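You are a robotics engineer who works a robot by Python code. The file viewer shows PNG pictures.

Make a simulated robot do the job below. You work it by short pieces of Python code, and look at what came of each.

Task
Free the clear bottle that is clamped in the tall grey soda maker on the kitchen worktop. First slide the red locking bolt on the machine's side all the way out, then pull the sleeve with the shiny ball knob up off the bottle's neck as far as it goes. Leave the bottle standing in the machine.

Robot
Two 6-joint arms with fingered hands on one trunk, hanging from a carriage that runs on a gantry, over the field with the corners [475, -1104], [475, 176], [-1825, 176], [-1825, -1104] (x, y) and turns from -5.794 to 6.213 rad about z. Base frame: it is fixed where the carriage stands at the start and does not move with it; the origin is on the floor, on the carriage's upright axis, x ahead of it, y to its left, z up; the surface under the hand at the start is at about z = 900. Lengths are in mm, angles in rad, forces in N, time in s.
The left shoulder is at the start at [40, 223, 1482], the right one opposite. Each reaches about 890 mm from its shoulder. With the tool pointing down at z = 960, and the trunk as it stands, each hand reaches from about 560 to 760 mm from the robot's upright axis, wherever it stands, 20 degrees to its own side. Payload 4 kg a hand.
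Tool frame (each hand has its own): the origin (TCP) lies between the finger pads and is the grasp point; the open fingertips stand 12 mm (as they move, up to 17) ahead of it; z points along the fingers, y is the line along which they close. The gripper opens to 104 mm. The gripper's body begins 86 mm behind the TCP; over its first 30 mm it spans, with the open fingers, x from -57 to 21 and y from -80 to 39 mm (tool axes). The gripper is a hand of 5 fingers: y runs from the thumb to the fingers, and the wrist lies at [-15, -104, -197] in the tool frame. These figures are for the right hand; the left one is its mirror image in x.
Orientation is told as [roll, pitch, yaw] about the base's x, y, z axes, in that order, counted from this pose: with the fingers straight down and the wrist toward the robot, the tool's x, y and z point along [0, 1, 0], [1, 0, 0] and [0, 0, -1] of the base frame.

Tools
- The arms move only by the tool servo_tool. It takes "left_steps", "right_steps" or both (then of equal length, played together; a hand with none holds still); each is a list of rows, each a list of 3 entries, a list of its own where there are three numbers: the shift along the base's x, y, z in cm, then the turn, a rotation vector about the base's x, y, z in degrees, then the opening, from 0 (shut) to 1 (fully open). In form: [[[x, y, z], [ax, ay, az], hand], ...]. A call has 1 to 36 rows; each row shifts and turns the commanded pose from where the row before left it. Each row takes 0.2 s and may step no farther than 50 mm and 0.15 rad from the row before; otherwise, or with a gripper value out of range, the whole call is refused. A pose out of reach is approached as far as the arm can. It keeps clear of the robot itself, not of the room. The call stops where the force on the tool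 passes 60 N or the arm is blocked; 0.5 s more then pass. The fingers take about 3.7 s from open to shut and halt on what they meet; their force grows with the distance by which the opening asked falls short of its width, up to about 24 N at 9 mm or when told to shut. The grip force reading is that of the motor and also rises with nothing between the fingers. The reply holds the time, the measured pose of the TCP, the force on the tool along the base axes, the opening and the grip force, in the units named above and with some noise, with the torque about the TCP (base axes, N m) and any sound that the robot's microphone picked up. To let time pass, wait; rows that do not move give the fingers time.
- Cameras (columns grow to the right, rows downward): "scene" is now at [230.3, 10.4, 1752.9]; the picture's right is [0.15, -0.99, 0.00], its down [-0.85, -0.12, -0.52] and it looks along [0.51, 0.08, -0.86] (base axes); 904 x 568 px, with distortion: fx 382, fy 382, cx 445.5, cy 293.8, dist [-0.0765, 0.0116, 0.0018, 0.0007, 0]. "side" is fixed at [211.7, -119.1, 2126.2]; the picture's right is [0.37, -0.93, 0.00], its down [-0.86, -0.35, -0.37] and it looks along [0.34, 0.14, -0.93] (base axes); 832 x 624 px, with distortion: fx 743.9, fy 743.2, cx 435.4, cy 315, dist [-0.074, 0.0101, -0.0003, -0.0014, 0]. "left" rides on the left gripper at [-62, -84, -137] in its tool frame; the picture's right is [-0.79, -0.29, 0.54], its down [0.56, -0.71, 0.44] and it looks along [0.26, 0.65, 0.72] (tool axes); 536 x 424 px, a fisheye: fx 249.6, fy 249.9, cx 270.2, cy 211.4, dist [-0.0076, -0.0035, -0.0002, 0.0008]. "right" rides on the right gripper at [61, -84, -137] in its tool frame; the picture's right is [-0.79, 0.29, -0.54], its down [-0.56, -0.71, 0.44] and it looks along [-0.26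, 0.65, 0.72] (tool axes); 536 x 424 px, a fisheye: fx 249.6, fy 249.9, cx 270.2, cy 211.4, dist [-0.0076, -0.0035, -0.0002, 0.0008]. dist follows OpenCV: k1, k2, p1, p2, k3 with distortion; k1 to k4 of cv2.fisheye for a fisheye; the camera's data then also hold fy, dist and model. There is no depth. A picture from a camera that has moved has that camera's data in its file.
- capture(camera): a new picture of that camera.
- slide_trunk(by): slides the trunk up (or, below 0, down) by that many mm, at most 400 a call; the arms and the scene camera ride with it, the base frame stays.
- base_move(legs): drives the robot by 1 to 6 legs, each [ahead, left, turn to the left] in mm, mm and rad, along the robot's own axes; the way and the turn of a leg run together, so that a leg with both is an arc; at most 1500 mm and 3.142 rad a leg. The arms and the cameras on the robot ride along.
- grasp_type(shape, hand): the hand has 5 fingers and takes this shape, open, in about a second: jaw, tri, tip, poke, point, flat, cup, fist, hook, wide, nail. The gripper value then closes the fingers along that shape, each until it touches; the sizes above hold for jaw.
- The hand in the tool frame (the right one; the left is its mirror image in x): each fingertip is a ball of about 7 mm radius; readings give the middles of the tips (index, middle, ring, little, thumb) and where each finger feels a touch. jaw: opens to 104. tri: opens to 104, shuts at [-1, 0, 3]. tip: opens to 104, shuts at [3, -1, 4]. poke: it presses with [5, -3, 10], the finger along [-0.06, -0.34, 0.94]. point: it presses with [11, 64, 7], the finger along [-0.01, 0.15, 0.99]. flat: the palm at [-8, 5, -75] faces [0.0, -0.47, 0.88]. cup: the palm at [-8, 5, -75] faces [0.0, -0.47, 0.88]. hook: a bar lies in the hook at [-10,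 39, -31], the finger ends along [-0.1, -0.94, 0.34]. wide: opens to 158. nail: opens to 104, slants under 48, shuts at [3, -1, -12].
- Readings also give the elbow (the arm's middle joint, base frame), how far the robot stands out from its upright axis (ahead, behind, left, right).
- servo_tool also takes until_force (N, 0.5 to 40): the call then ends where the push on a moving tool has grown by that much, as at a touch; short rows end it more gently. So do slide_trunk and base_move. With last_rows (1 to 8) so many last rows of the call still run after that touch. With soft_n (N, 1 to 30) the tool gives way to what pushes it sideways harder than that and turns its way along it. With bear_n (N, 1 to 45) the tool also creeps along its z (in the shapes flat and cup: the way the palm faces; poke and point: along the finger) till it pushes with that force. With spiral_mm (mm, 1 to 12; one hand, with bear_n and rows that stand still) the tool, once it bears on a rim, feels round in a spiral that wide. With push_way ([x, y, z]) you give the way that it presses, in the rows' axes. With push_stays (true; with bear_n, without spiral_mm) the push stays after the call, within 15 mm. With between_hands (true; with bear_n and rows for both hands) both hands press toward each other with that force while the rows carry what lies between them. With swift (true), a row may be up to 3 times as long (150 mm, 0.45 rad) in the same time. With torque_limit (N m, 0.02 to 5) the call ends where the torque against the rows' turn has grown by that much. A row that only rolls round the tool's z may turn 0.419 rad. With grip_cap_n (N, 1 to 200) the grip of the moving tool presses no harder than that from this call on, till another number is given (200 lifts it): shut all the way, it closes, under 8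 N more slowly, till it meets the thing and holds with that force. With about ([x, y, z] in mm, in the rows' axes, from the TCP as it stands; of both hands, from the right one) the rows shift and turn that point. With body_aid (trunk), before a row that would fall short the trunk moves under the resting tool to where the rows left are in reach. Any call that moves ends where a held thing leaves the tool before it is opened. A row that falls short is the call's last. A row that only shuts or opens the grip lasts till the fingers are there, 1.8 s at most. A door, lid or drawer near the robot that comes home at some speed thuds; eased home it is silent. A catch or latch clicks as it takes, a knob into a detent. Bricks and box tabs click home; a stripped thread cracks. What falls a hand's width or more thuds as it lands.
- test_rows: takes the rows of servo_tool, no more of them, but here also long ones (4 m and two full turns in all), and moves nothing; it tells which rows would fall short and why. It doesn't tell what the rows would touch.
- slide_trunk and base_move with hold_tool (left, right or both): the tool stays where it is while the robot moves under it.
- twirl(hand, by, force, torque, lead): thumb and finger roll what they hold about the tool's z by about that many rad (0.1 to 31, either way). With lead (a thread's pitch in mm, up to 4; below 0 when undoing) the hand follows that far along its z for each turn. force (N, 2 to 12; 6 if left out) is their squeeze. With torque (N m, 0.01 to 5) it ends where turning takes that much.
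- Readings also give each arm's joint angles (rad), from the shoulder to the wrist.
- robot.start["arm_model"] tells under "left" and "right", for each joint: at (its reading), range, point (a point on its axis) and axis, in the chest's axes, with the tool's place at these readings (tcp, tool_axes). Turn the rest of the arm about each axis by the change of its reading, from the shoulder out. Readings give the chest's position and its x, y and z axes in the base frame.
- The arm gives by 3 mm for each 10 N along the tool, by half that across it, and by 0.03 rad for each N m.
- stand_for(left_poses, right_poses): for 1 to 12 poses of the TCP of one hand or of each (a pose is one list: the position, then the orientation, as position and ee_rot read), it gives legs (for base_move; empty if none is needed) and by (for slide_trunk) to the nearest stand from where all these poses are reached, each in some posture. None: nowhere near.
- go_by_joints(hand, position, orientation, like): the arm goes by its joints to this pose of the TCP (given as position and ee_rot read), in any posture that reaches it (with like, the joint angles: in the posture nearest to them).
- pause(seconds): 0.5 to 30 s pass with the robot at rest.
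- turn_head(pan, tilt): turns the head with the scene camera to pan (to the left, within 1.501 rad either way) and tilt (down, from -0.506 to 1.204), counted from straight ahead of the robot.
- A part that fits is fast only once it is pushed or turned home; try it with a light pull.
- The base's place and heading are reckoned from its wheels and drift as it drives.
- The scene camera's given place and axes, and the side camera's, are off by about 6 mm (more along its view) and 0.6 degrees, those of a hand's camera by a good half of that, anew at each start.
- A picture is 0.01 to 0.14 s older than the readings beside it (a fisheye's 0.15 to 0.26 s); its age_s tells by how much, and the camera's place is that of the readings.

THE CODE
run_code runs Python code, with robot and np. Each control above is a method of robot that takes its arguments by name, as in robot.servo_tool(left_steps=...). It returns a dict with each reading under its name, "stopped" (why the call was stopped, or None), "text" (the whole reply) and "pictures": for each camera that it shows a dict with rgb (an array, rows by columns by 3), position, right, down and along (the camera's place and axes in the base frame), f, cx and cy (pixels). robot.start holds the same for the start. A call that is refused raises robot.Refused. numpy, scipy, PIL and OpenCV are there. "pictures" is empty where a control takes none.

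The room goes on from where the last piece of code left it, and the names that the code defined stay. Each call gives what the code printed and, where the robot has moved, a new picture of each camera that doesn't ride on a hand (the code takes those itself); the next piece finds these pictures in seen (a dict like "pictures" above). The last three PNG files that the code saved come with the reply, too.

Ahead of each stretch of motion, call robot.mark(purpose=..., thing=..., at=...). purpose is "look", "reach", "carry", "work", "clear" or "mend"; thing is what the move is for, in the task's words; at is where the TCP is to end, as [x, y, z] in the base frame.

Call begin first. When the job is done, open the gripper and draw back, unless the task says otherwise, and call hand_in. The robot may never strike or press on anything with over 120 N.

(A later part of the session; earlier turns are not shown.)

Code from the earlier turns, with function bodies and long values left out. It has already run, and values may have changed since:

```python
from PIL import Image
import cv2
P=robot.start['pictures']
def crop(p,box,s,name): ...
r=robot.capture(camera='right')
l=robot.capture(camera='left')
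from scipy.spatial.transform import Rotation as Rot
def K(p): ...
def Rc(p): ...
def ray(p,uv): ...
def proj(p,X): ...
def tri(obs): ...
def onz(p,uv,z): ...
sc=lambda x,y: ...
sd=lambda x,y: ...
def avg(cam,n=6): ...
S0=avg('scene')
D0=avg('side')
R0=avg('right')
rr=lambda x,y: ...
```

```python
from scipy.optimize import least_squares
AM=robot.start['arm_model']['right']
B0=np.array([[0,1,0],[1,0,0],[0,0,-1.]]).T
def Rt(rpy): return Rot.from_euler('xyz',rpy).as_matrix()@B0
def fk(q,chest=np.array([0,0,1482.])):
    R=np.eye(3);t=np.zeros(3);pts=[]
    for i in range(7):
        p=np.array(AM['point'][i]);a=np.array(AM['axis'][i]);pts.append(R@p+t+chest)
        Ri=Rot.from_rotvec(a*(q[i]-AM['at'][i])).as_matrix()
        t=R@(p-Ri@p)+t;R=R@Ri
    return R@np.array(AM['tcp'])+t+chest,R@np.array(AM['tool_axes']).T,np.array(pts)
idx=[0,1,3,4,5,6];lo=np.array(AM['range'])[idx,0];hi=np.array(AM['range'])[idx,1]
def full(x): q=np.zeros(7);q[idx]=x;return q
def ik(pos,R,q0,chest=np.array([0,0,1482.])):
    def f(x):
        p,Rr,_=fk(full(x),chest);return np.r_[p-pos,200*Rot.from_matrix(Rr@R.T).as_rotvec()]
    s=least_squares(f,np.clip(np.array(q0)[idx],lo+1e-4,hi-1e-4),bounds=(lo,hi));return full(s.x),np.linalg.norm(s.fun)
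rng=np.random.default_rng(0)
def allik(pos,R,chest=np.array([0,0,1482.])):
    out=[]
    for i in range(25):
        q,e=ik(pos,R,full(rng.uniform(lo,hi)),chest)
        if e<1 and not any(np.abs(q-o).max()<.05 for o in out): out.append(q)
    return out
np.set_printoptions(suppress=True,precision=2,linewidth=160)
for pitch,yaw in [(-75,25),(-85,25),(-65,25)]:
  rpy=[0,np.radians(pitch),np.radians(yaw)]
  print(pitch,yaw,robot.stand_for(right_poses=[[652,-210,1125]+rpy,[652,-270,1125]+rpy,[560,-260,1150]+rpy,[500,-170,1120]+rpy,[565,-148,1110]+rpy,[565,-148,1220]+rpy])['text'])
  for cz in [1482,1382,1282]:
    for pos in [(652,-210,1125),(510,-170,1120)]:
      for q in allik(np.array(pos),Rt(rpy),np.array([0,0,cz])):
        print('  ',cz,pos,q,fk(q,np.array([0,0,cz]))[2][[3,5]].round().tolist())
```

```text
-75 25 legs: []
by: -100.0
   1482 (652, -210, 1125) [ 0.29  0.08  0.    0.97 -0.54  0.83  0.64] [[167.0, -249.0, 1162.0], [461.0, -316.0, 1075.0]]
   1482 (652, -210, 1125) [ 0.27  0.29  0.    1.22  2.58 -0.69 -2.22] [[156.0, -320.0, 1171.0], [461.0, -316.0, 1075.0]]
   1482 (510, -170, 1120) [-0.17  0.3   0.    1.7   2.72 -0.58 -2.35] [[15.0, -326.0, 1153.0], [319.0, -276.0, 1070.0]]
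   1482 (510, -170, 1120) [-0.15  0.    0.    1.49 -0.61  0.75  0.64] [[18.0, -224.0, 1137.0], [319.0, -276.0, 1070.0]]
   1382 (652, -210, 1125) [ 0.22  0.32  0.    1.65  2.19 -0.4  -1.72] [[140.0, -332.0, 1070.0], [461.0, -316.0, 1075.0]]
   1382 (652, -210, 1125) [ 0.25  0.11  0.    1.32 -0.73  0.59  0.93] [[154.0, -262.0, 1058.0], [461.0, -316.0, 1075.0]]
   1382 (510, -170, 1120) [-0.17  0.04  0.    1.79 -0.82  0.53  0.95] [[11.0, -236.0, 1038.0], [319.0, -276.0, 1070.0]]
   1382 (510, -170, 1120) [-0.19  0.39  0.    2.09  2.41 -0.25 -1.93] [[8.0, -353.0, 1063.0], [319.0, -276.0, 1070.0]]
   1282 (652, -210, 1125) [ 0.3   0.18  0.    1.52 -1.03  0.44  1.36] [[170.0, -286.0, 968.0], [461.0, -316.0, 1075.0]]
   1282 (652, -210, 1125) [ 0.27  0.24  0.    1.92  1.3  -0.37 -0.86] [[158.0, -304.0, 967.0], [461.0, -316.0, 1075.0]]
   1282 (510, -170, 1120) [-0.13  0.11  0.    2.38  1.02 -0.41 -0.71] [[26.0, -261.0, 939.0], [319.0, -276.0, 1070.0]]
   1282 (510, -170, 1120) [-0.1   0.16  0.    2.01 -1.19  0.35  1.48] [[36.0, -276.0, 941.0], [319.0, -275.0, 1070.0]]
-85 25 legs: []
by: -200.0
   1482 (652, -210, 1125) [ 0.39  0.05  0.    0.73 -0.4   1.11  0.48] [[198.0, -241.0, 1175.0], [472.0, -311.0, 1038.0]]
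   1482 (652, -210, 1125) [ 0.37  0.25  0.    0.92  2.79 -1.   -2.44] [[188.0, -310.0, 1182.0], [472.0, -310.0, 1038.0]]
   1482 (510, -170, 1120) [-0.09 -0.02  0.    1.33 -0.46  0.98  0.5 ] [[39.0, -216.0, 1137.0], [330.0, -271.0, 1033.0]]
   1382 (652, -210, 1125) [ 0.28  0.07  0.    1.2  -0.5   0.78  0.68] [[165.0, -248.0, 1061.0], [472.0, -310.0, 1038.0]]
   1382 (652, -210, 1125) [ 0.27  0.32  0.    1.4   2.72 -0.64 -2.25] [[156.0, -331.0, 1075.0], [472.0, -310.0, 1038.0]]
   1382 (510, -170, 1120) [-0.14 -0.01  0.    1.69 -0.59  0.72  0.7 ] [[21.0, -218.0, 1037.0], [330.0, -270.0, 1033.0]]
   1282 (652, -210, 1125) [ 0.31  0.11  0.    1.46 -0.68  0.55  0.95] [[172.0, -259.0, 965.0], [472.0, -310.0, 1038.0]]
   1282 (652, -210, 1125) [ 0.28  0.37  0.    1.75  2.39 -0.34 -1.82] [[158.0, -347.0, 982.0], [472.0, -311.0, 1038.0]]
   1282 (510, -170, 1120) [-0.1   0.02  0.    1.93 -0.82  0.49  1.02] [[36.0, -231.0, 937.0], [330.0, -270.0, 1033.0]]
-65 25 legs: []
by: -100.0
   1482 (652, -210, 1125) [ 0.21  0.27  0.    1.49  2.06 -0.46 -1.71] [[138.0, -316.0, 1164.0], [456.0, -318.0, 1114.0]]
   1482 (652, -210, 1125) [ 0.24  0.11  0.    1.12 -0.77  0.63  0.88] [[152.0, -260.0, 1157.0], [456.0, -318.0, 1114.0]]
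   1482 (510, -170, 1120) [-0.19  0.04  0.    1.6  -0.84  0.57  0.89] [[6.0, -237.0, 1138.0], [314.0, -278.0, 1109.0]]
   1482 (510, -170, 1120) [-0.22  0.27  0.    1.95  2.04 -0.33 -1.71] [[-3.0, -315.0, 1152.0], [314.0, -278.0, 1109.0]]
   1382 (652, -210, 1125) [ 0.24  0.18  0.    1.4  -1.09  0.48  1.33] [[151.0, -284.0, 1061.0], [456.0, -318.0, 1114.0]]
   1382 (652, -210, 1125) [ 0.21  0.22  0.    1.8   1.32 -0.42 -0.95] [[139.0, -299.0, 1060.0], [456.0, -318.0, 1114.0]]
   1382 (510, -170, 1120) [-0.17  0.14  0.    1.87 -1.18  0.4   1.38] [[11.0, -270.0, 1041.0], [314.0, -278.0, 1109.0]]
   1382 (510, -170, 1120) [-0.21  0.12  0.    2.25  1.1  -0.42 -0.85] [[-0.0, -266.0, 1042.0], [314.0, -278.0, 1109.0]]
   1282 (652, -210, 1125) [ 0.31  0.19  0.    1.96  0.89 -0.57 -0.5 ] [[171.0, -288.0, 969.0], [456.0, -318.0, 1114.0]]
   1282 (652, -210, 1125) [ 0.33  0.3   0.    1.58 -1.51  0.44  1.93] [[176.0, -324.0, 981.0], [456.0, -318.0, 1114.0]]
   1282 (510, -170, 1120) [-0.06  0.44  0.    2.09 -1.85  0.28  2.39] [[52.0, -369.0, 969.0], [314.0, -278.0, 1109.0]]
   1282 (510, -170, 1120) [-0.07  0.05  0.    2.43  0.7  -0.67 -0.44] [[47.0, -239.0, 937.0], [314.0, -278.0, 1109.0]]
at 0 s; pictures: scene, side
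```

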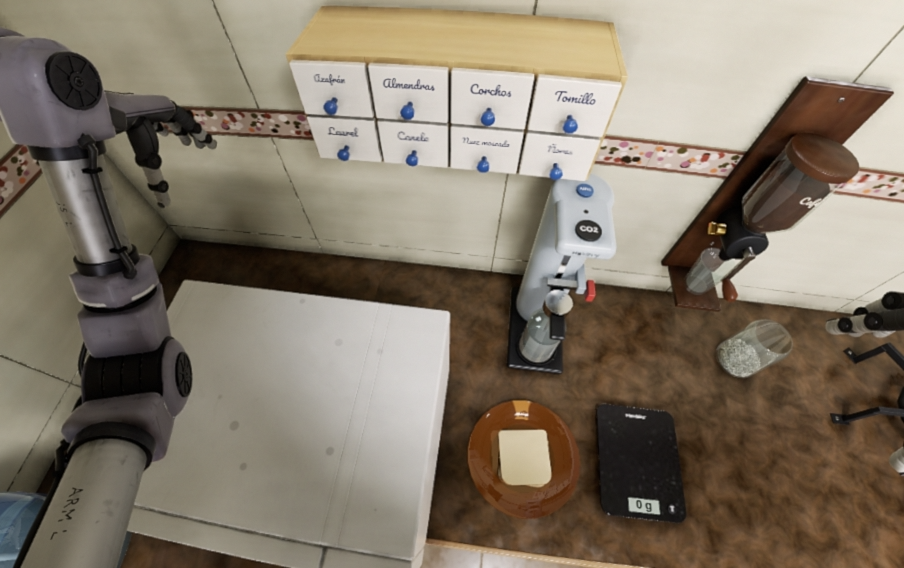

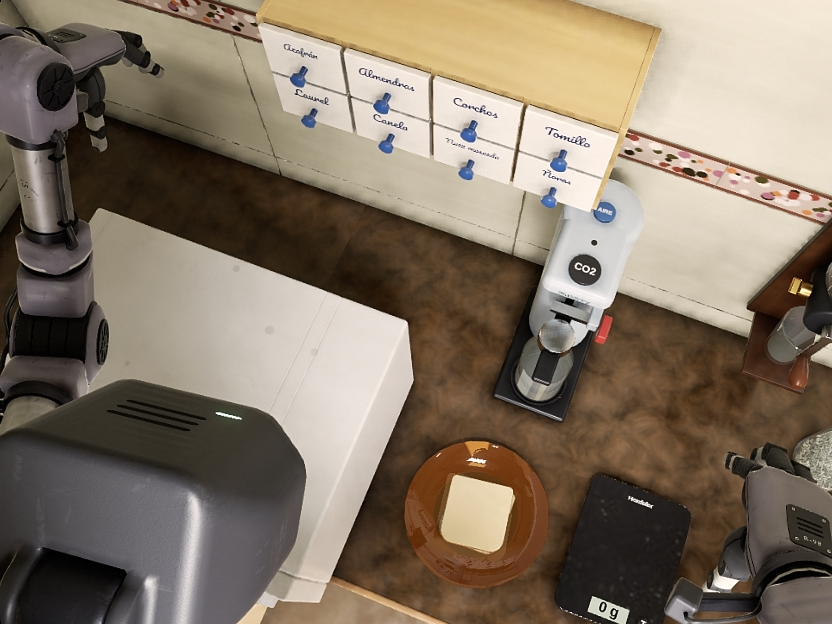

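```python
print('box',tri([(S0,(449,312)),(D0,(407,321)),(R0,(73,123))]))
print('rack corner',tri([(S0,(586,180)),(D0,(591,211)),(R0,(204,67))]))
print('glass base',onz(S0,(738,357),905),'crank',tri([(S0,(730,292)),(D0,(799,378))]))
print('plate',onz(S0,(524,458),915),'scale',onz(S0,(640,460),915),'edge',onz(S0,(500,549),900))
def rows_to(p0,Ra,p1,Rb,n,g0,g1=None,ease=True):
    g1=g0 if g1 is None else g1
    u=np.linspace(0,1,n+1); s=(0.5*u+0.5*(3*u**2-2*u**3)) if ease else u
    rv=np.degrees(Rot.from_matrix(Rb@Ra.T).as_rotvec());d=(np.array(p1,float)-np.array(p0,float))/10
    return [[(d*ds).tolist(),(rv*ds).tolist(),float(g0+(g1-g0)*uu)] for ds,uu in zip(np.diff(s),u[1:])]
p0=np.array(robot.start['right_position']);Ra=Rt(robot.start['right_ee_rot'])
def sim(rows,p,R,q,chest=np.array([0,0,1482.])):
    p=np.array(p,float)
    for rw in rows:
        p=p+np.array(rw[0])*10;R=Rot.from_rotvec(np.radians(rw[1])).as_matrix()@R
        q,e=ik(p,R,q,chest);print(p.round(),q,round(e,1),fk(q,chest)[2][[3,5]].round().tolist())
for pitch,yaw in [(-75,25),(-75,35)]:
    Rg=Rt([0,np.radians(pitch),np.radians(yaw)])
    G=np.array([652,-210,1125.]);pre=G-100*Rg[:,2]
    rows=rows_to(p0,Ra,pre,Rg,14,1,.55)
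    wp=[pre,G,G+[0,-60,0],np.array([520,-230,1125]),np.array([515,-175,1125]),np.array([565,-148,1110]),np.array([565,-148,1220])]
    for a,b in zip(wp[:-1],wp[1:]): rows+=rows_to(a,Rg,b,Rg,3,.5)
    print(robot.test_rows(right_steps=rows)['text'])
    sim(rows,p0,Ra,AM['at'])
```

```text
60.0, -567.0, 1508.0], [262.0, -353.0, 1608.0]]
[ 398. -329. 1403.] [ 0.41  1.65  0.    2.27 -1.75  1.18 -2.42] 13.7 [[56.0, -566.0, 1520.0], [266.0, -345.0, 1580.0]]
[ 413. -321. 1380.] [ 0.26  1.74  0.    2.32 -1.91  0.96 -2.28] 19.3 [[54.0, -562.0, 1547.0], [269.0, -338.0, 1543.0]]
[ 429. -314. 1355.] [-0.04  2.21  0.    2.45 -2.56  0.59 -1.38] 18.1 [[79.0, -500.0, 1685.0], [265.0, -337.0, 1492.0]]
[ 447. -306. 1329.] [-0.14  2.04  0.    2.48 -2.86  0.65 -1.29] 11.6 [[91.0, -530.0, 1632.0], [269.0, -348.0, 1446.0]]
[ 464. -297. 1302.] [-0.13  1.66  0.    2.4  -2.86  0.62 -1.68] 11.9 [[74.0, -566.0, 1508.0], [280.0, -352.0, 1401.0]]
[ 482. -289. 1275.] [-0.14  1.36  0.    2.29 -2.86  0.48 -2.  ] 15.8 [[60.0, -559.0, 1405.0], [296.0, -357.0, 1354.0]]
[ 500. -281. 1249.] [-0.17  1.12  0.    2.15 -2.86  0.25 -2.26] 14.1 [[44.0, -532.0, 1328.0], [309.0, -364.0, 1298.0]]
[ 516. -273. 1224.] [-0.2   0.91  0.    2.   -2.72 -0.   -2.62] 0.0 [[28.0, -495.0, 1269.0], [312.0, -362.0, 1243.0]]
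[ 531. -266. 1201.] [-0.2   0.77  0.    1.93 -2.86 -0.13 -2.61] 16.0 [[21.0, -462.0, 1234.0], [315.0, -353.0, 1202.0]]
[ 545. -260. 1181.] [-0.19  0.65  0.    1.85 -2.86 -0.22 -2.71] 34.9 [[18.0, -432.0, 1208.0], [317.0, -340.0, 1172.0]]
[ 556. -255. 1164.] [-0.18  0.57  0.    1.79 -2.86 -0.3  -2.78] 51.8 [[19.0, -408.0, 1191.0], [321.0, -328.0, 1150.0]]
[ 564. -251. 1151.] [-0.16  0.5   0.    1.73 -2.86 -0.35 -2.82] 65.0 [[22.0, -388.0, 1179.0], [326.0, -318.0, 1134.0]]
[ 590. -239. 1143.] [-0.09  0.39  0.    1.68 -2.86 -0.3  -2.91] 78.7 [[42.0, -352.0, 1162.0], [349.0, -289.0, 1130.0]]
[ 626. -222. 1133.] [ 0.02  0.25  0.    1.56 -2.86 -0.26 -3.  ] 92.7 [[76.0, -309.0, 1149.0], [386.0, -255.0, 1125.0]]
[ 652. -210. 1125.] [ 0.1   0.19  0.    1.46 -2.86 -0.27 -3.  ] 101.2 [[102.0, -288.0, 1149.0], [412.0, -238.0, 1121.0]]
[ 652. -228. 1125.] [ 0.09  0.22  0.    1.45 -2.86 -0.29 -3.  ] 98.8 [[101.0, -299.0, 1151.0], [411.0, -252.0, 1119.0]]
[ 652. -252. 1125.] [ 0.09  0.27  0.    1.44 -2.86 -0.32 -3.  ] 96.6 [[101.0, -314.0, 1154.0], [410.0, -270.0, 1115.0]]
[ 652. -270. 1125.] [ 0.09  0.31  0.    1.42 -2.86 -0.35 -2.96] 95.4 [[99.0, -328.0, 1158.0], [408.0, -288.0, 1112.0]]
[ 613. -258. 1125.] [-0.02  0.36  0.    1.55 -2.86 -0.35 -2.92] 86.7 [[62.0, -344.0, 1159.0], [370.0, -294.0, 1113.0]]
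[ 559. -242. 1125.] [-0.17  0.44  0.    1.7  -2.86 -0.37 -2.87] 73.8 [[16.0, -369.0, 1170.0], [319.0, -303.0, 1115.0]]
[ 520. -230. 1125.] [-0.28  0.49  0.    1.79 -2.86 -0.4  -2.85] 64.2 [[-14.0, -386.0, 1182.0], [284.0, -308.0, 1117.0]]
[ 519. -214. 1125.] [-0.28  0.45  0.    1.82 -2.86 -0.35 -2.89] 69.2 [[-18.0, -373.0, 1176.0], [282.0, -292.0, 1121.0]]
[ 516. -191. 1125.] [-0.29  0.39  0.    1.86 -2.86 -0.29 -2.94] 76.8 [[-22.0, -353.0, 1168.0], [278.0, -269.0, 1127.0]]
[ 515. -175. 1125.] [-0.29  0.34  0.    1.88 -2.86 -0.25 -2.99] 82.9 [[-25.0, -337.0, 1162.0], [277.0, -253.0, 1132.0]]
[ 530. -167. 1121.] [-0.25  0.28  0.    1.85 -2.86 -0.22 -3.  ] 90.9 [[-13.0, -318.0, 1154.0], [291.0, -240.0, 1130.0]]
[ 550. -156. 1114.] [-0.19  0.21  0.    1.79 -2.86 -0.19 -3.  ] 100.9 [[6.0, -295.0, 1146.0], [312.0, -225.0, 1127.0]]
[ 565. -148. 1110.] [-0.14  0.16  0.    1.73 -2.86 -0.18 -3.  ] 107.5 [[21.0, -279.0, 1142.0], [329.0, -214.0, 1124.0]]
[ 565. -148. 1143.] [-0.15  0.2   0.    1.83 -2.86 -0.11 -3.  ] 98.8 [[21.0, -291.0, 1144.0], [327.0, -219.0, 1152.0]]
[ 565. -148. 1187.] [-0.13  0.24  0.    1.93 -2.86 -0.03 -3.  ] 86.5 [[26.0, -306.0, 1147.0], [327.0, -224.0, 1187.0]]
[ 565. -148. 1220.] [-0.11  0.27  0.    2.   -2.86  0.02 -3.  ] 77.8 [[33.0, -314.0, 1149.0], [329.0, -225.0, 1212.0]]
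right hand would fall short: row 2, 3, 4, 5, 6, 7, 8, 9, 10, 11, 12, 13, 14, 15, 16, 17, 18, 19, 20, 21, 22, 23, 24, 25, 26, 27, 28, 29, 30, 31, 32 (row 2: the arm can't take that pose from this posture; short by 16.0 mm and 0.052 rad; another posture of the arm reaches the last pose; with body_aid the robot looks for a place from which the rows are in reach)
right fingertips at the last pose, as now bent (base frame): [[574.0, -128.0, 1275.0], [587.0, -144.0, 1276.0], [596.0, -164.0, 1277.0], [595.0, -194.0, 1278.0], [555.0, -155.0, 1163.0]]
[ 373. -341. 1440.] [ 0.53  1.68  0.    2.19 -1.55  1.35 -2.53] 0.0 [[46.0, -565.0, 1530.0], [259.0, -361.0, 1631.0]]
[ 385. -336. 1423.] [ 0.52  1.6   0.    2.21 -1.65  1.34 -2.51] 7.9 [[61.0, -567.0, 1506.0], [265.0, -357.0, 1610.0]]
[ 399. -331. 1403.] [ 0.41  1.64  0.    2.24 -1.72  1.18 -2.47] 16.8 [[59.0, -566.0, 1515.0], [272.0, -351.0, 1582.0]]
[ 415. -325. 1380.] [ 0.27  1.7   0.    2.27 -1.85  0.96 -2.39] 24.4 [[57.0, -564.0, 1532.0], [279.0, -347.0, 1547.0]]
[ 432. -319. 1355.] [-0.05  2.18  0.    2.4  -2.51  0.52 -1.46] 27.1 [[81.0, -505.0, 1678.0], [275.0, -343.0, 1492.0]]
[ 450. -312. 1329.] [-0.15  2.05  0.    2.41 -2.86  0.54 -1.3 ] 21.2 [[94.0, -529.0, 1634.0], [283.0, -359.0, 1448.0]]
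[ 469. -305. 1302.] [-0.16  1.72  0.    2.32 -2.86  0.44 -1.64] 18.0 [[78.0, -563.0, 1527.0], [297.0, -375.0, 1402.0]]
[ 487. -298. 1275.] [-0.18  1.44  0.    2.19 -2.86  0.25 -1.93] 13.8 [[62.0, -564.0, 1432.0], [310.0, -390.0, 1348.0]]
[ 505. -291. 1249.] [-0.22  1.2   0.    2.03 -2.65 -0.   -2.4 ] 0.0 [[42.0, -543.0, 1353.0], [313.0, -397.0, 1291.0]]
[ 522. -284. 1224.] [-0.22  1.03  0.    1.97 -2.86 -0.12 -2.35] 16.4 [[31.0, -518.0, 1302.0], [315.0, -394.0, 1243.0]]
[ 538. -278. 1201.] [-0.22  0.89  0.    1.9  -2.86 -0.22 -2.48] 37.9 [[23.0, -490.0, 1263.0], [315.0, -385.0, 1208.0]]
[ 552. -273. 1181.] [-0.21  0.78  0.    1.84 -2.86 -0.3  -2.57] 58.9 [[20.0, -464.0, 1236.0], [316.0, -373.0, 1180.0]]
[ 564. -269. 1164.] [-0.19  0.69  0.    1.78 -2.86 -0.35 -2.63] 77.3 [[20.0, -441.0, 1215.0], [319.0, -362.0, 1159.0]]
[ 573. -265. 1151.] [-0.17  0.62  0.    1.73 -2.86 -0.39 -2.67] 91.5 [[22.0, -423.0, 1201.0], [323.0, -353.0, 1143.0]]
[ 596. -249. 1143.] [-0.11  0.48  0.    1.7  -2.86 -0.32 -2.77] 106.9 [[37.0, -383.0, 1176.0], [342.0, -318.0, 1137.0]]
[ 629. -226. 1133.] [ 0.    0.29  0.    1.6  -2.86 -0.24 -2.94] 122.9 [[71.0, -322.0, 1153.0], [380.0, -266.0, 1132.0]]
[ 652. -210. 1125.] [ 0.08  0.2   0.    1.51 -2.86 -0.21 -3.  ] 130.6 [[98.0, -291.0, 1148.0], [408.0, -238.0, 1130.0]]
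[ 652. -228. 1125.] [ 0.08  0.23  0.    1.5  -2.86 -0.24 -2.99] 129.1 [[96.0, -303.0, 1151.0], [406.0, -253.0, 1127.0]]
[ 652. -252. 1125.] [ 0.07  0.3   0.    1.49 -2.86 -0.29 -2.92] 127.3 [[92.0, -325.0, 1156.0], [402.0, -279.0, 1122.0]]
[ 652. -270. 1125.] [ 0.06  0.35  0.    1.47 -2.86 -0.33 -2.87] 126.0 [[90.0, -341.0, 1161.0], [399.0, -299.0, 1118.0]]
[ 613. -258. 1125.] [-0.06  0.42  0.    1.6  -2.86 -0.34 -2.81] 116.1 [[52.0, -364.0, 1167.0], [359.0, -310.0, 1121.0]]
[ 559. -242. 1125.] [-0.21  0.54  0.    1.75 -2.86 -0.37 -2.74] 100.6 [[7.0, -400.0, 1187.0], [308.0, -327.0, 1127.0]]
[ 520. -230. 1125.] [-0.31  0.62  0.    1.83 -2.86 -0.41 -2.72] 88.4 [[-17.0, -423.0, 1206.0], [277.0, -336.0, 1131.0]]
[ 519. -214. 1125.] [-0.32  0.59  0.    1.86 -2.86 -0.37 -2.75] 93.2 [[-21.0, -413.0, 1200.0], [273.0, -321.0, 1135.0]]
[ 516. -191. 1125.] [-0.33  0.53  0.    1.91 -2.86 -0.31 -2.79] 100.6 [[-26.0, -398.0, 1192.0], [269.0, -301.0, 1140.0]]
[ 515. -175. 1125.] [-0.33  0.49  0.    1.94 -2.86 -0.26 -2.82] 106.6 [[-30.0, -386.0, 1186.0], [266.0, -286.0, 1145.0]]
[ 530. -167. 1121.] [-0.29  0.39  0.    1.91 -2.86 -0.21 -2.89] 116.3 [[-21.0, -354.0, 1168.0], [280.0, -265.0, 1142.0]]
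[ 550. -156. 1114.] [-0.21  0.24  0.    1.84 -2.86 -0.14 -3.  ] 126.6 [[1.0, -305.0, 1149.0], [307.0, -230.0, 1138.0]]
[ 565. -148. 1110.] [-0.16  0.18  0.    1.78 -2.86 -0.13 -3.  ] 132.7 [[17.0, -286.0, 1143.0], [325.0, -217.0, 1135.0]]
[ 565. -148. 1143.] [-0.16  0.22  0.    1.87 -2.86 -0.07 -3.  ] 124.3 [[17.0, -299.0, 1146.0], [323.0, -223.0, 1161.0]]
[ 565. -148. 1187.] [-0.15  0.31  0.    1.97 -2.86 -0.02 -2.94] 112.7 [[20.0, -326.0, 1153.0], [319.0, -236.0, 1194.0]]
[ 565. -148. 1220.] [-0.15  0.4   0.    2.04 -2.86 -0.01 -2.86] 103.8 [[23.0, -356.0, 1164.0], [316.0, -251.0, 1216.0]]
at 0 s; pictures: scene, side
```

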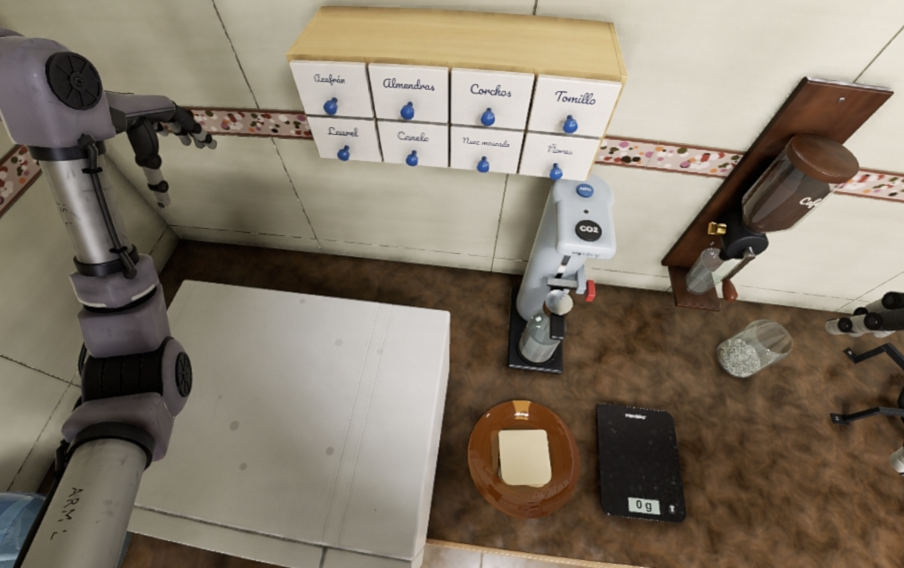

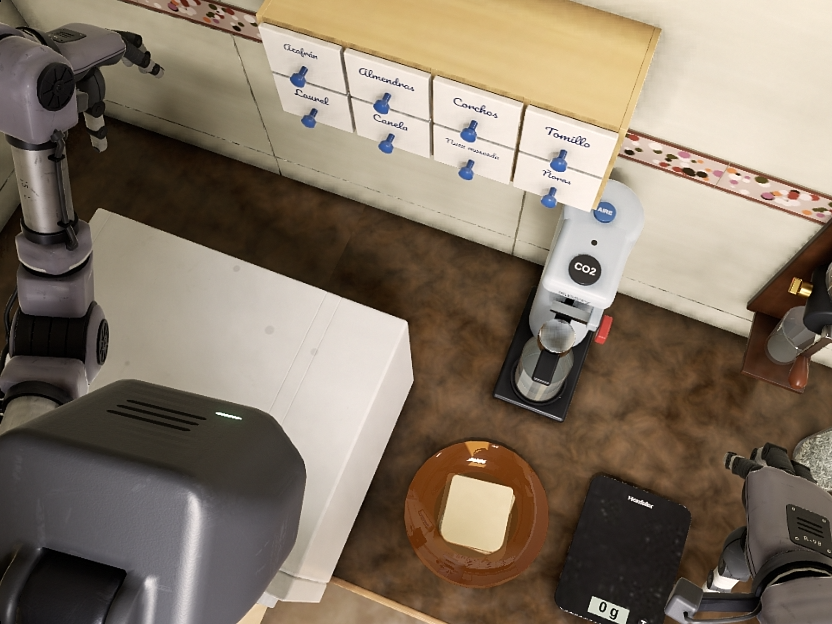

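```python
print('box',tri([(S0,(449,312)),(D0,(407,321)),(R0,(73,123))]))
print('rack corner',tri([(S0,(586,180)),(D0,(591,211)),(R0,(204,67))]))
print('glass base',onz(S0,(738,357),905),'crank',tri([(S0,(730,292)),(D0,(799,378))]))
print('plate',onz(S0,(524,458),915),'scale',onz(S0,(640,460),915),'edge',onz(S0,(500,549),900))
qn=np.array([.1,.1,0,1.2,-.5,.8,.6])
for pitch,yaw in [(-75,15),(-75,25),(-75,35),(-80,30),(-70,35),(-65,40)]:
  rpy=[0,np.radians(pitch),np.radians(yaw)]
  print(pitch,yaw)
  for pos in [[652,-210,1125],[652,-270,1125],[560,-260,1150],[520,-175,1120],[565,-148,1110],[565,-148,1220]]:
    q,e=ik(np.array(pos),Rt(rpy),qn)
    print('  ',pos,q,round(e,1),robot.stand_for(right_poses=[pos+rpy])['text'].replace('\n',' '))
```

```text
box (array([ 541.4,   52.7, 1170.8]), [3.2, 2.8, 2.2])
rack corner (array([ 692.6, -132.6, 1355. ]), [5.3, 6.7, 4.4])
glass base [ 664.7 -652.6  905. ] crank (array([ 674.3, -478.8, 1150.9]), [1.6, 1.6])
plate [ 365.2 -133.2  915. ] scale [ 391.9 -375.   915. ] edge [195.6 -99.3 900. ]
-75 15
   [652, -210, 1125] [ 0.23  0.    0.    1.11 -0.4   0.67  0.42] 0.0 legs: [] by: -100.0
   [652, -270, 1125] [ 0.24  0.12  0.    1.06 -0.34  0.72  0.48] 0.0 legs: [] by: -100.0
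   [560, -260, 1150] [-0.07  0.13  0.    1.51 -0.34  0.57  0.51] 0.0 legs: [] by: 0.0
   [520, -175, 1120] [-0.17 -0.09  0.    1.53 -0.5   0.64  0.43] 0.0 legs: [] by: 0.0
   [565, -148, 1110] [-0.03 -0.14  0.    1.37 -0.5   0.66  0.37] 0.0 legs: [] by: 0.0
   [565, -148, 1220] [-0.05 -0.16  0.    1.69 -0.84  0.42  0.74] 0.0 legs: [] by: 0.0
-75 25
   [652, -210, 1125] [ 0.29  0.08  0.    0.97 -0.54  0.83  0.64] 0.0 legs: [] by: -100.0
   [652, -270, 1125] [ 0.32  0.18  0.    0.89 -0.49  0.91  0.68] 0.0 legs: [] by: -200.0
   [560, -260, 1150] [-0.01  0.22  0.    1.4  -0.46  0.73  0.74] 0.0 legs: [] by: 0.0
   [520, -175, 1120] [-0.12  0.02  0.    1.46 -0.6   0.75  0.65] 0.0 legs: [] by: 0.0
   [565, -148, 1110] [ 0.01 -0.05  0.    1.29 -0.63  0.77  0.6 ] 0.0 legs: [] by: 0.0
   [565, -148, 1220] [-0.01 -0.03  0.    1.63 -0.9   0.54  0.96] 0.0 legs: [] by: 0.0
-75 35
   [652, -210, 1125] [ 0.39  0.13  0.    0.79 -0.65  1.04  0.78] 0.0 legs: [] by: -200.0
   [652, -270, 1125] [ 0.45  0.23  0.    0.66 -0.6   1.14  0.8 ] 0.0 legs: [] by: -200.0
   [560, -260, 1150] [ 0.06  0.29  0.    1.26 -0.55  0.92  0.9 ] 0.0 legs: [] by: -100.0
   [520, -175, 1120] [-0.06  0.1   0.    1.36 -0.67  0.9   0.82] 0.0 legs: [] by: 0.0
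   [565, -148, 1110] [ 0.08  0.03  0.    1.18 -0.71  0.92  0.77] 0.0 legs: [] by: -100.0
   [565, -148, 1220] [ 0.05  0.07  0.    1.55 -0.91  0.7   1.11] 0.0 legs: [] by: 0.0
-80 30
   [652, -210, 1125] [ 0.38  0.09  0.    0.78 -0.52  1.05  0.63] 0.0 legs: [] by: -200.0
   [652, -270, 1125] [ 0.43  0.19  0.    0.66 -0.48  1.15  0.67] 0.0 legs: [] by: -200.0
   [560, -260, 1150] [ 0.05  0.23  0.    1.26 -0.44  0.93  0.75] 0.0 legs: [] by: -100.0
   [520, -175, 1120] [-0.07  0.04  0.    1.34 -0.56  0.93  0.65] 0.0 legs: [] by: 0.0
   [565, -148, 1110] [ 0.07 -0.02  0.    1.16 -0.59  0.95  0.61] 0.0 legs: [] by: -100.0
   [565, -148, 1220] [ 0.03 -0.    0.    1.54 -0.78  0.69  0.9 ] 0.0 legs: [] by: 0.0
-70 35
   [652, -210, 1125] [ 0.35  0.15  0.    0.89 -0.74  0.93  0.88] 0.0 legs: [] by: -200.0
   [652, -270, 1125] [ 0.4   0.25  0.    0.78 -0.68  1.03  0.9 ] 0.0 legs: [] by: -200.0
   [560, -260, 1150] [ 0.04  0.32  0.    1.32 -0.64  0.84  1.  ] 0.0 legs: [] by: 0.0
   [520, -175, 1120] [-0.08  0.12  0.    1.43 -0.76  0.81  0.92] 0.0 legs: [] by: 0.0
   [565, -148, 1110] [ 0.06  0.05  0.    1.26 -0.81  0.83  0.88] 0.0 legs: [] by: 0.0
   [565, -148, 1220] [ 0.05  0.11  0.    1.59 -1.05  0.64  1.27] 0.0 legs: [] by: 0.0
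-65 40
   [652, -210, 1125] [ 0.39  0.2   0.    0.87 -0.88  0.96  1.03] 0.0 legs: [] by: -200.0
   [652, -270, 1125] [ 0.44  0.29  0.    0.74 -0.82  1.07  1.02] 0.0 legs: [] by: -200.0
   [560, -260, 1150] [ 0.08  0.37  0.    1.3  -0.76  0.88  1.15] 0.0 legs: [] by: 0.0
   [520, -175, 1120] [-0.05  0.19  0.    1.43 -0.89  0.82  1.09] 0.0 legs: [] by: 0.0
   [565, -148, 1110] [ 0.08  0.1   0.    1.26 -0.95  0.84  1.06] 0.0 legs: [] by: 0.0
   [565, -148, 1220] [ 0.09  0.18  0.    1.58 -1.18  0.7   1.47] 0.0 legs: [] by: 0.0
at 0 s; pictures: scene, side
```

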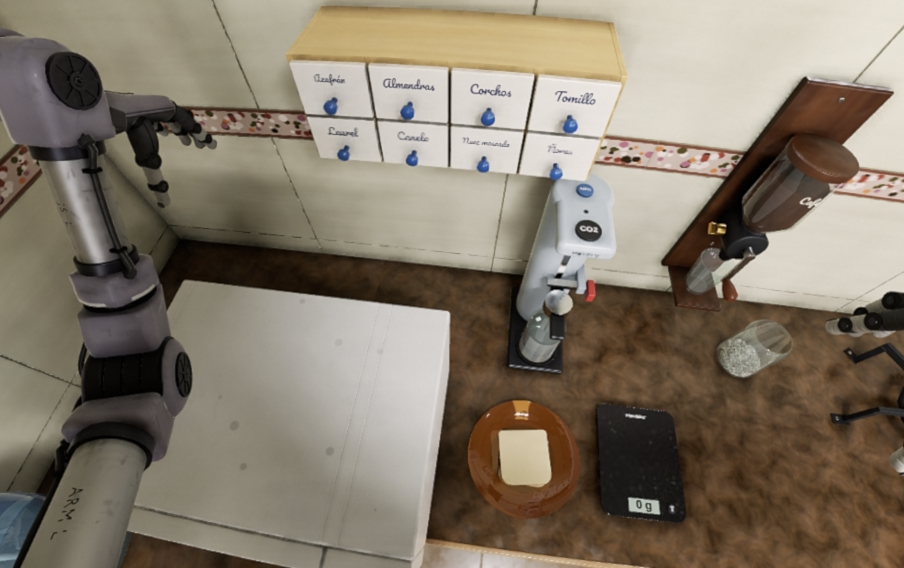

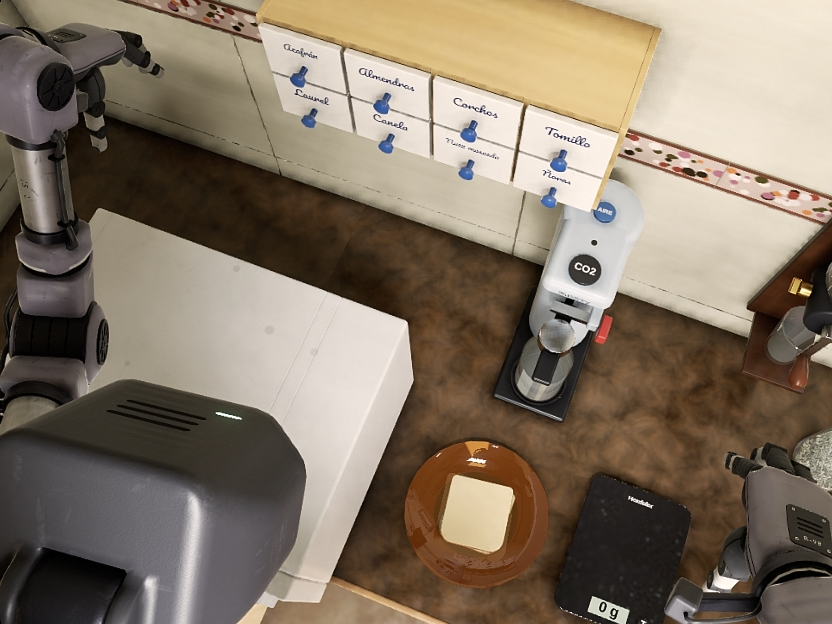

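```python
rpyG=[0,np.radians(-78),np.radians(22)];Rg=Rt(rpyG)
G=np.array([652,-210,1125.]);pre=G-110*Rg[:,2]+[0,-5,0]
qp,e=ik(pre,Rg,qn);print(pre,qp,e)
q0=np.array(AM['at'])
handpts=np.array([[11,65,10],[-55,62,-12],[0,-66,9],[61,-84,-137]])
for s in np.linspace(0,1,16):
    q=q0+(qp-q0)*s;p,R,pts=fk(q)
    print(round(s,2),p.round(),(p+handpts@R.T).round().tolist(),pts[[3,5]].round().tolist())
```

```text
[ 552.24 -255.31 1147.87] [-0.04  0.18  0.    1.42 -0.39  0.75  0.62] 5.035875294355287e-13
0.0 [ 365. -343. 1453.] [[430.0, -332.0, 1443.0], [427.0, -398.0, 1465.0], [299.0, -343.0, 1444.0], [281.0, -282.0, 1590.0]] [[19.0, -547.0, 1601.0], [261.0, -358.0, 1650.0]]
0.07 [ 380. -313. 1449.] [[446.0, -309.0, 1439.0], [433.0, -377.0, 1439.0], [315.0, -302.0, 1445.0], [309.0, -288.0, 1603.0]] [[37.0, -558.0, 1566.0], [278.0, -376.0, 1638.0]]
0.13 [ 396. -289. 1452.] [[460.0, -290.0, 1436.0], [437.0, -353.0, 1417.0], [333.0, -268.0, 1458.0], [338.0, -304.0, 1613.0]] [[54.0, -565.0, 1529.0], [296.0, -394.0, 1622.0]]
0.2 [ 412. -271. 1458.] [[475.0, -276.0, 1434.0], [440.0, -326.0, 1401.0], [355.0, -246.0, 1479.0], [369.0, -329.0, 1614.0]] [[69.0, -567.0, 1491.0], [314.0, -411.0, 1602.0]]
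0.27 [ 431. -262. 1465.] [[488.0, -266.0, 1430.0], [442.0, -299.0, 1390.0], [381.0, -238.0, 1502.0], [399.0, -360.0, 1602.0]] [[81.0, -565.0, 1452.0], [331.0, -428.0, 1577.0]]
0.33 [ 451. -260. 1469.] [[501.0, -259.0, 1424.0], [444.0, -274.0, 1386.0], [412.0, -244.0, 1520.0], [428.0, -393.0, 1576.0]] [[91.0, -558.0, 1413.0], [348.0, -443.0, 1547.0]]
0.4 [ 473. -266. 1467.] [[513.0, -254.0, 1416.0], [449.0, -253.0, 1388.0], [447.0, -263.0, 1529.0], [453.0, -422.0, 1536.0]] [[98.0, -546.0, 1375.0], [362.0, -455.0, 1512.0]]
0.47 [ 494. -276. 1458.] [[524.0, -251.0, 1404.0], [456.0, -239.0, 1394.0], [482.0, -291.0, 1522.0], [472.0, -445.0, 1483.0]] [[102.0, -530.0, 1337.0], [375.0, -465.0, 1473.0]]
0.53 [ 515. -288. 1440.] [[534.0, -249.0, 1389.0], [467.0, -233.0, 1400.0], [517.0, -321.0, 1498.0], [483.0, -456.0, 1421.0]] [[104.0, -510.0, 1301.0], [385.0, -470.0, 1429.0]]
0.6 [ 534. -300. 1413.] [[542.0, -248.0, 1372.0], [481.0, -235.0, 1403.0], [547.0, -348.0, 1457.0], [487.0, -455.0, 1355.0]] [[103.0, -486.0, 1268.0], [393.0, -471.0, 1382.0]]
0.67 [ 549. -308. 1377.] [[550.0, -246.0, 1353.0], [499.0, -245.0, 1400.0], [570.0, -367.0, 1400.0], [482.0, -440.0, 1289.0]] [[99.0, -459.0, 1237.0], [397.0, -466.0, 1333.0]]
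0.73 [ 560. -311. 1335.] [[557.0, -245.0, 1331.0], [518.0, -261.0, 1387.0], [584.0, -374.0, 1334.0], [470.0, -414.0, 1230.0]] [[94.0, -428.0, 1210.0], [397.0, -456.0, 1282.0]]
0.8 [ 565. -308. 1288.] [[562.0, -244.0, 1307.0], [537.0, -279.0, 1362.0], [588.0, -365.0, 1262.0], [452.0, -378.0, 1179.0]] [[86.0, -395.0, 1186.0], [393.0, -439.0, 1231.0]]
0.87 [ 566. -297. 1240.] [[566.0, -243.0, 1279.0], [555.0, -295.0, 1323.0], [582.0, -341.0, 1193.0], [432.0, -338.0, 1140.0]] [[77.0, -359.0, 1167.0], [386.0, -416.0, 1180.0]]
0.93 [ 561. -279. 1193.] [[569.0, -241.0, 1246.0], [567.0, -305.0, 1272.0], [568.0, -304.0, 1131.0], [410.0, -296.0, 1113.0]] [[67.0, -322.0, 1152.0], [374.0, -386.0, 1132.0]]
1.0 [ 552. -255. 1148.] [[570.0, -236.0, 1209.0], [574.0, -306.0, 1211.0], [548.0, -257.0, 1081.0], [389.0, -255.0, 1094.0]] [[57.0, -283.0, 1142.0], [359.0, -350.0, 1087.0]]
at 0 s; pictures: none, as the robot has not moved
```

```python
pre=G-135*Rg[:,2]+[0,-5,0]
qp,e=ik(pre,Rg,qn)
robot.mark(purpose='reach',thing='red locking bolt',at=pre.round().tolist())
r=robot.grasp_type(shape='tip',hand='right')
r=robot.go_by_joints(hand='right',position=pre.tolist(),orientation=[float(a) for a in rpyG],like=qp.tolist())
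def show(r):
    print('stopped:',r['stopped']);print('\n'.join(l for l in r['text'].split('\n') if not l.startswith('left') and not l.startswith(('chest axes','head pan','stands out'))))
show(r)
R1=avg('right',5)
crop(R1,(0,0,536,424),2,'a.png')
```

```text
Traceback (most recent call last):
  File "code8", line 6, in <module>
    r=robot.go_by_joints(hand='right',position=pre.tolist(),orientation=[float(a) for a in rpyG],like=qp.tolist())
Refused: it found no way there; nothing moved
at 1 s; pictures: scene, side
```

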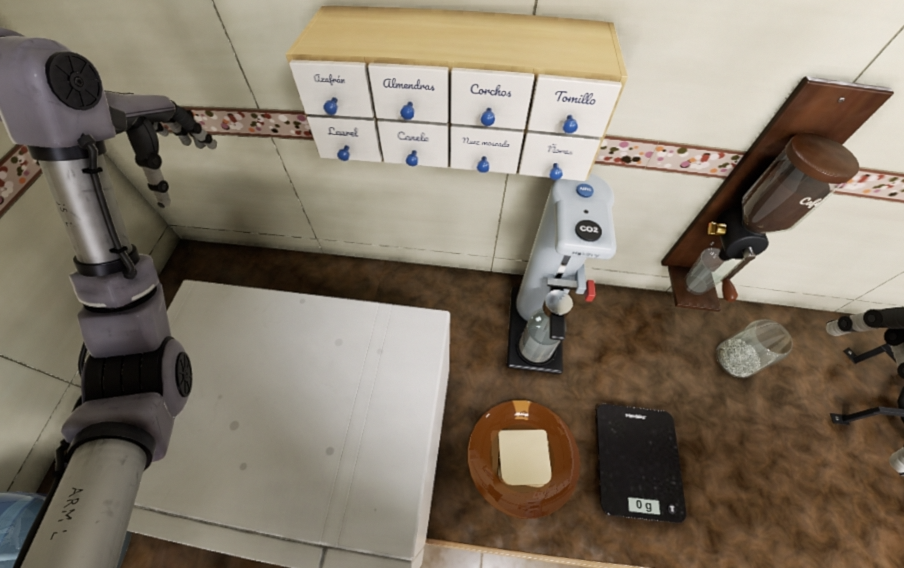

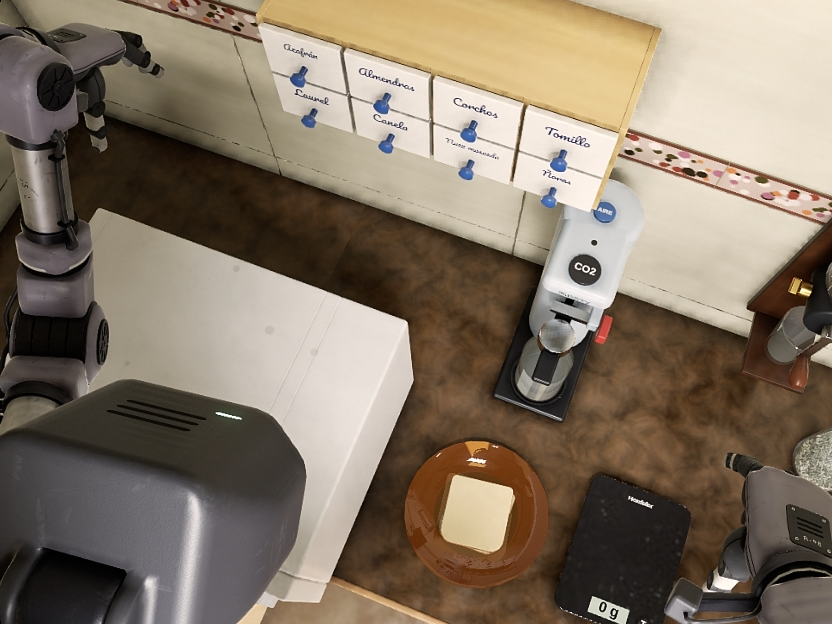

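```python
def show(r):
    print('stopped:',r['stopped']);print('\n'.join(l for l in r['text'].split('\n') if not l.startswith('left') and not l.startswith(('chest axes','head pan','stands out'))))
show(r)
def jrows(qs,g0=1,g1=1):
    ps=[fk(q)[:2] for q in qs];n=len(qs)-1
    return [[((b[0]-a[0])/10).tolist(),np.degrees(Rot.from_matrix(b[1]@a[1].T).as_rotvec()).tolist(),g0+(g1-g0)*(i+1)/n] for i,(a,b) in enumerate(zip(ps[:-1],ps[1:]))]
def jac(q):
    p,R,_=fk(q);J=[]
    for i in idx:
        d=q.copy();d[i]+=1e-5;p2,R2,_=fk(d);J.append(np.r_[(p2-p)/300,Rot.from_matrix(R2@R.T).as_rotvec()]/1e-5)
    return np.array(J).T
qs=[q0+(qp-q0)*s for s in np.linspace(0,1,25)]
print(qp,[round(np.linalg.det(jac(q)),2) for q in qs])
print(robot.test_rows(right_steps=jrows(qs))['text'])
```

```text
stopped: None
time_s: 0.9
right_position: [364.4, -344.0, 1452.8]
right_ee_rot: [0.0, -0.001, 0.001]
right_force: [-0.7, 0.0, 0.4]
right_moment: [0.01, -0.02, -0.01]
right_opening: 99.1
right_grasp_force: 0.0
right_shape: tip
right_fingertips: [[10.6, 57.2, 3.2], [-10.1, -3.9, -41.8], [-26.1, -6.7, -50.0], [-41.4, -9.1, -55.3], [-0.1, -59.5, 2.1]]
right_joint angles: [0.431, 1.918, 0.0, 2.155, -1.4, 1.203, -2.552]
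right_elbow: [17.3, -548.1, 1600.4]
trunk travel left (down, up): [-735.0, 65.0]
robot x, y, heading: [-0.8, 4.0, -0.0]
chest position: [0.3, 0.0, 1482.0]
[-0.11  0.21  0.    1.5  -0.34  0.73  0.61] [np.float64(-0.25), np.float64(-0.23), np.float64(-0.2), np.float64(-0.17), np.float64(-0.13), np.float64(-0.08), np.float64(-0.03), np.float64(0.03), np.float64(0.09), np.float64(0.15), np.float64(0.22), np.float64(0.29), np.float64(0.37), np.float64(0.44), np.float64(0.52), np.float64(0.59), np.float64(0.66), np.float64(0.73), np.float64(0.79), np.float64(0.85), np.float64(0.9), np.float64(0.95), np.float64(0.99), np.float64(1.01), np.float64(1.03)]
every row is in reach
right fingertips at the last pose, as now bent (base frame): [[539.0, -249.0, 1208.0], [494.0, -289.0, 1158.0], [492.0, -307.0, 1156.0], [492.0, -325.0, 1155.0], [520.0, -268.0, 1095.0]]
at 1 s; pictures: scene, side
```

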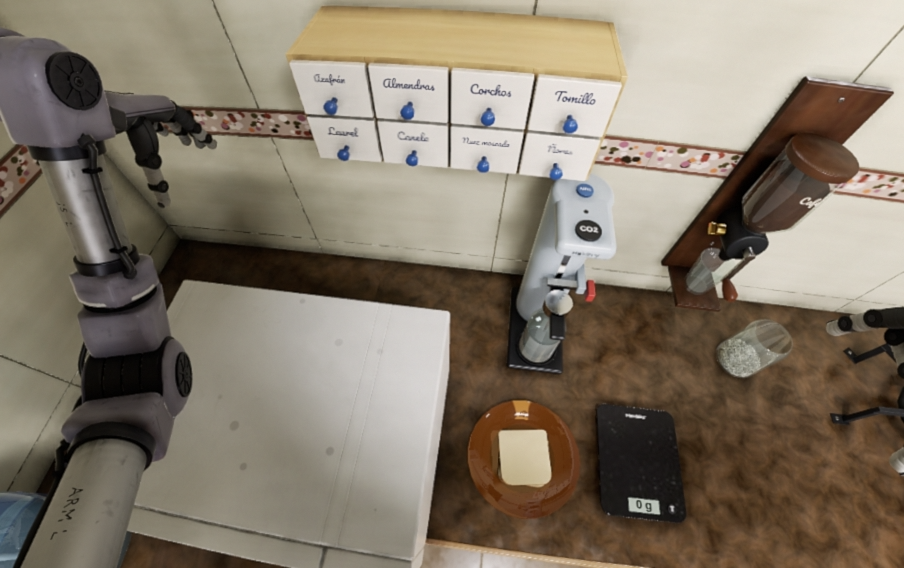

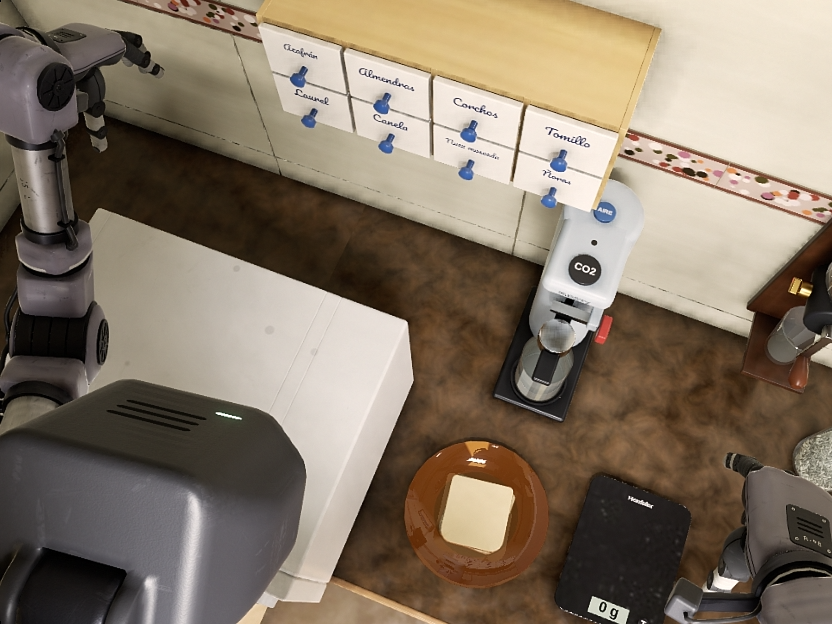

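```python
tail=[]
wp=[pre,G,G+[0,-60,0],np.array([520,-230,1125]),np.array([515,-175,1125]),np.array([565,-148,1110]),np.array([565,-148,1220])]
for a,b in zip(wp[:-1],wp[1:]): tail+=rows_to(a,Rg,b,Rg,1,.5)
for n in [20,22,24,27,30]:
    qs=[q0+(qp-q0)*s for s in np.linspace(0,1,n+1)]
    rw=jrows(qs)
    print(n,max(np.linalg.norm(x[0]) for x in rw),max(np.linalg.norm(x[1]) for x in rw),robot.test_rows(right_steps=rw+tail)['text'].split('\n')[0])
qs=[q0+(qp-q0)*s for s in np.linspace(0,1,25)]
p,R,_=fk(q0)
sim(jrows(qs),p,R,q0)
```

```text
20 3.7059757985338315 17.133828815271357 every row is in reach
22 3.370141867940266 15.577043115505804 every row is in reach
24 3.0900590588351324 14.27956914419912 every row is in reach
27 2.7474859808099943 12.693588953723756 every row is in reach
30 2.473246691073283 11.424670426473128 every row is in reach
[ 373. -323. 1448.] [ 0.41  1.85  0.    2.13 -1.36  1.18 -2.42] 0.0 [[31.0, -554.0, 1580.0], [272.0, -368.0, 1642.0]]
[ 382. -305. 1447.] [ 0.39  1.77  0.    2.1  -1.31  1.16 -2.29] 0.0 [[42.0, -560.0, 1558.0], [282.0, -378.0, 1633.0]]
[ 390. -288. 1447.] [ 0.36  1.7   0.    2.07 -1.27  1.14 -2.16] 0.0 [[52.0, -564.0, 1535.0], [293.0, -389.0, 1622.0]]
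[ 399. -275. 1450.] [ 0.34  1.63  0.    2.05 -1.22  1.12 -2.02] 0.0 [[61.0, -566.0, 1512.0], [304.0, -399.0, 1610.0]]
[ 409. -264. 1453.] [ 0.32  1.56  0.    2.02 -1.18  1.1  -1.89] 0.0 [[70.0, -567.0, 1488.0], [315.0, -409.0, 1596.0]]
[ 419. -257. 1457.] [ 0.3   1.49  0.    1.99 -1.14  1.08 -1.76] 0.0 [[77.0, -566.0, 1464.0], [325.0, -418.0, 1580.0]]
[ 430. -253. 1461.] [ 0.23  1.47  0.    1.97 -1.05  1.01 -1.66] 0.0 [[77.0, -565.0, 1455.0], [335.0, -428.0, 1563.0]]
[ 442. -251. 1463.] [ 0.25  1.35  0.    1.94 -1.05  1.04 -1.5 ] 0.0 [[88.0, -559.0, 1416.0], [344.0, -436.0, 1543.0]]
[ 454. -253. 1463.] [ 0.23  1.28  0.    1.91 -1.    1.02 -1.37] 0.0 [[92.0, -552.0, 1392.0], [353.0, -444.0, 1522.0]]
[ 467. -257. 1460.] [ 0.21  1.21  0.    1.88 -0.96  1.01 -1.23] 0.0 [[95.0, -544.0, 1368.0], [361.0, -450.0, 1499.0]]
[ 480. -263. 1455.] [ 0.18  1.13  0.    1.85 -0.92  0.99 -1.1 ] 0.0 [[96.0, -535.0, 1345.0], [368.0, -456.0, 1475.0]]
[ 492. -270. 1446.] [ 0.16  1.06  0.    1.83 -0.87  0.97 -0.97] 0.0 [[97.0, -524.0, 1322.0], [374.0, -460.0, 1449.0]]
[ 504. -278. 1434.] [ 0.14  0.99  0.    1.8  -0.83  0.95 -0.84] 0.0 [[96.0, -511.0, 1300.0], [379.0, -463.0, 1422.0]]
[ 515. -285. 1418.] [ 0.11  0.92  0.    1.77 -0.78  0.93 -0.71] 0.0 [[94.0, -497.0, 1279.0], [382.0, -464.0, 1394.0]]
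[ 525. -292. 1399.] [ 0.09  0.85  0.    1.75 -0.74  0.91 -0.58] 0.0 [[91.0, -482.0, 1259.0], [385.0, -463.0, 1364.0]]
[ 533. -298. 1376.] [ 0.07  0.78  0.    1.72 -0.7   0.89 -0.44] 0.0 [[87.0, -465.0, 1240.0], [385.0, -460.0, 1334.0]]
[ 540. -302. 1352.] [ 0.05  0.71  0.    1.69 -0.65  0.87 -0.31] 0.0 [[82.0, -447.0, 1222.0], [385.0, -456.0, 1303.0]]
[ 544. -304. 1325.] [ 0.02  0.64  0.    1.66 -0.61  0.85 -0.18] 0.0 [[77.0, -428.0, 1206.0], [382.0, -449.0, 1272.0]]
[ 547. -303. 1297.] [ 0.    0.57  0.    1.64 -0.56  0.83 -0.05] 0.0 [[71.0, -407.0, 1191.0], [379.0, -440.0, 1240.0]]
[ 547. -300. 1268.] [-0.02  0.49  0.    1.61 -0.52  0.81  0.08] 0.0 [[64.0, -386.0, 1178.0], [373.0, -428.0, 1209.0]]
[ 545. -295. 1238.] [-0.04  0.42  0.    1.58 -0.48  0.79  0.22] 0.0 [[56.0, -364.0, 1167.0], [366.0, -414.0, 1178.0]]
[ 542. -287. 1209.] [-0.07  0.35  0.    1.55 -0.43  0.77  0.35] 0.0 [[49.0, -342.0, 1158.0], [358.0, -398.0, 1148.0]]
[ 536. -277. 1181.] [-0.09  0.28  0.    1.53 -0.39  0.75  0.48] 0.0 [[41.0, -318.0, 1150.0], [348.0, -380.0, 1119.0]]
[ 530. -264. 1153.] [-0.11  0.21  0.    1.5  -0.34  0.73  0.61] 0.0 [[33.0, -295.0, 1144.0], [336.0, -359.0, 1092.0]]
at 1 s; pictures: scene, side
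```

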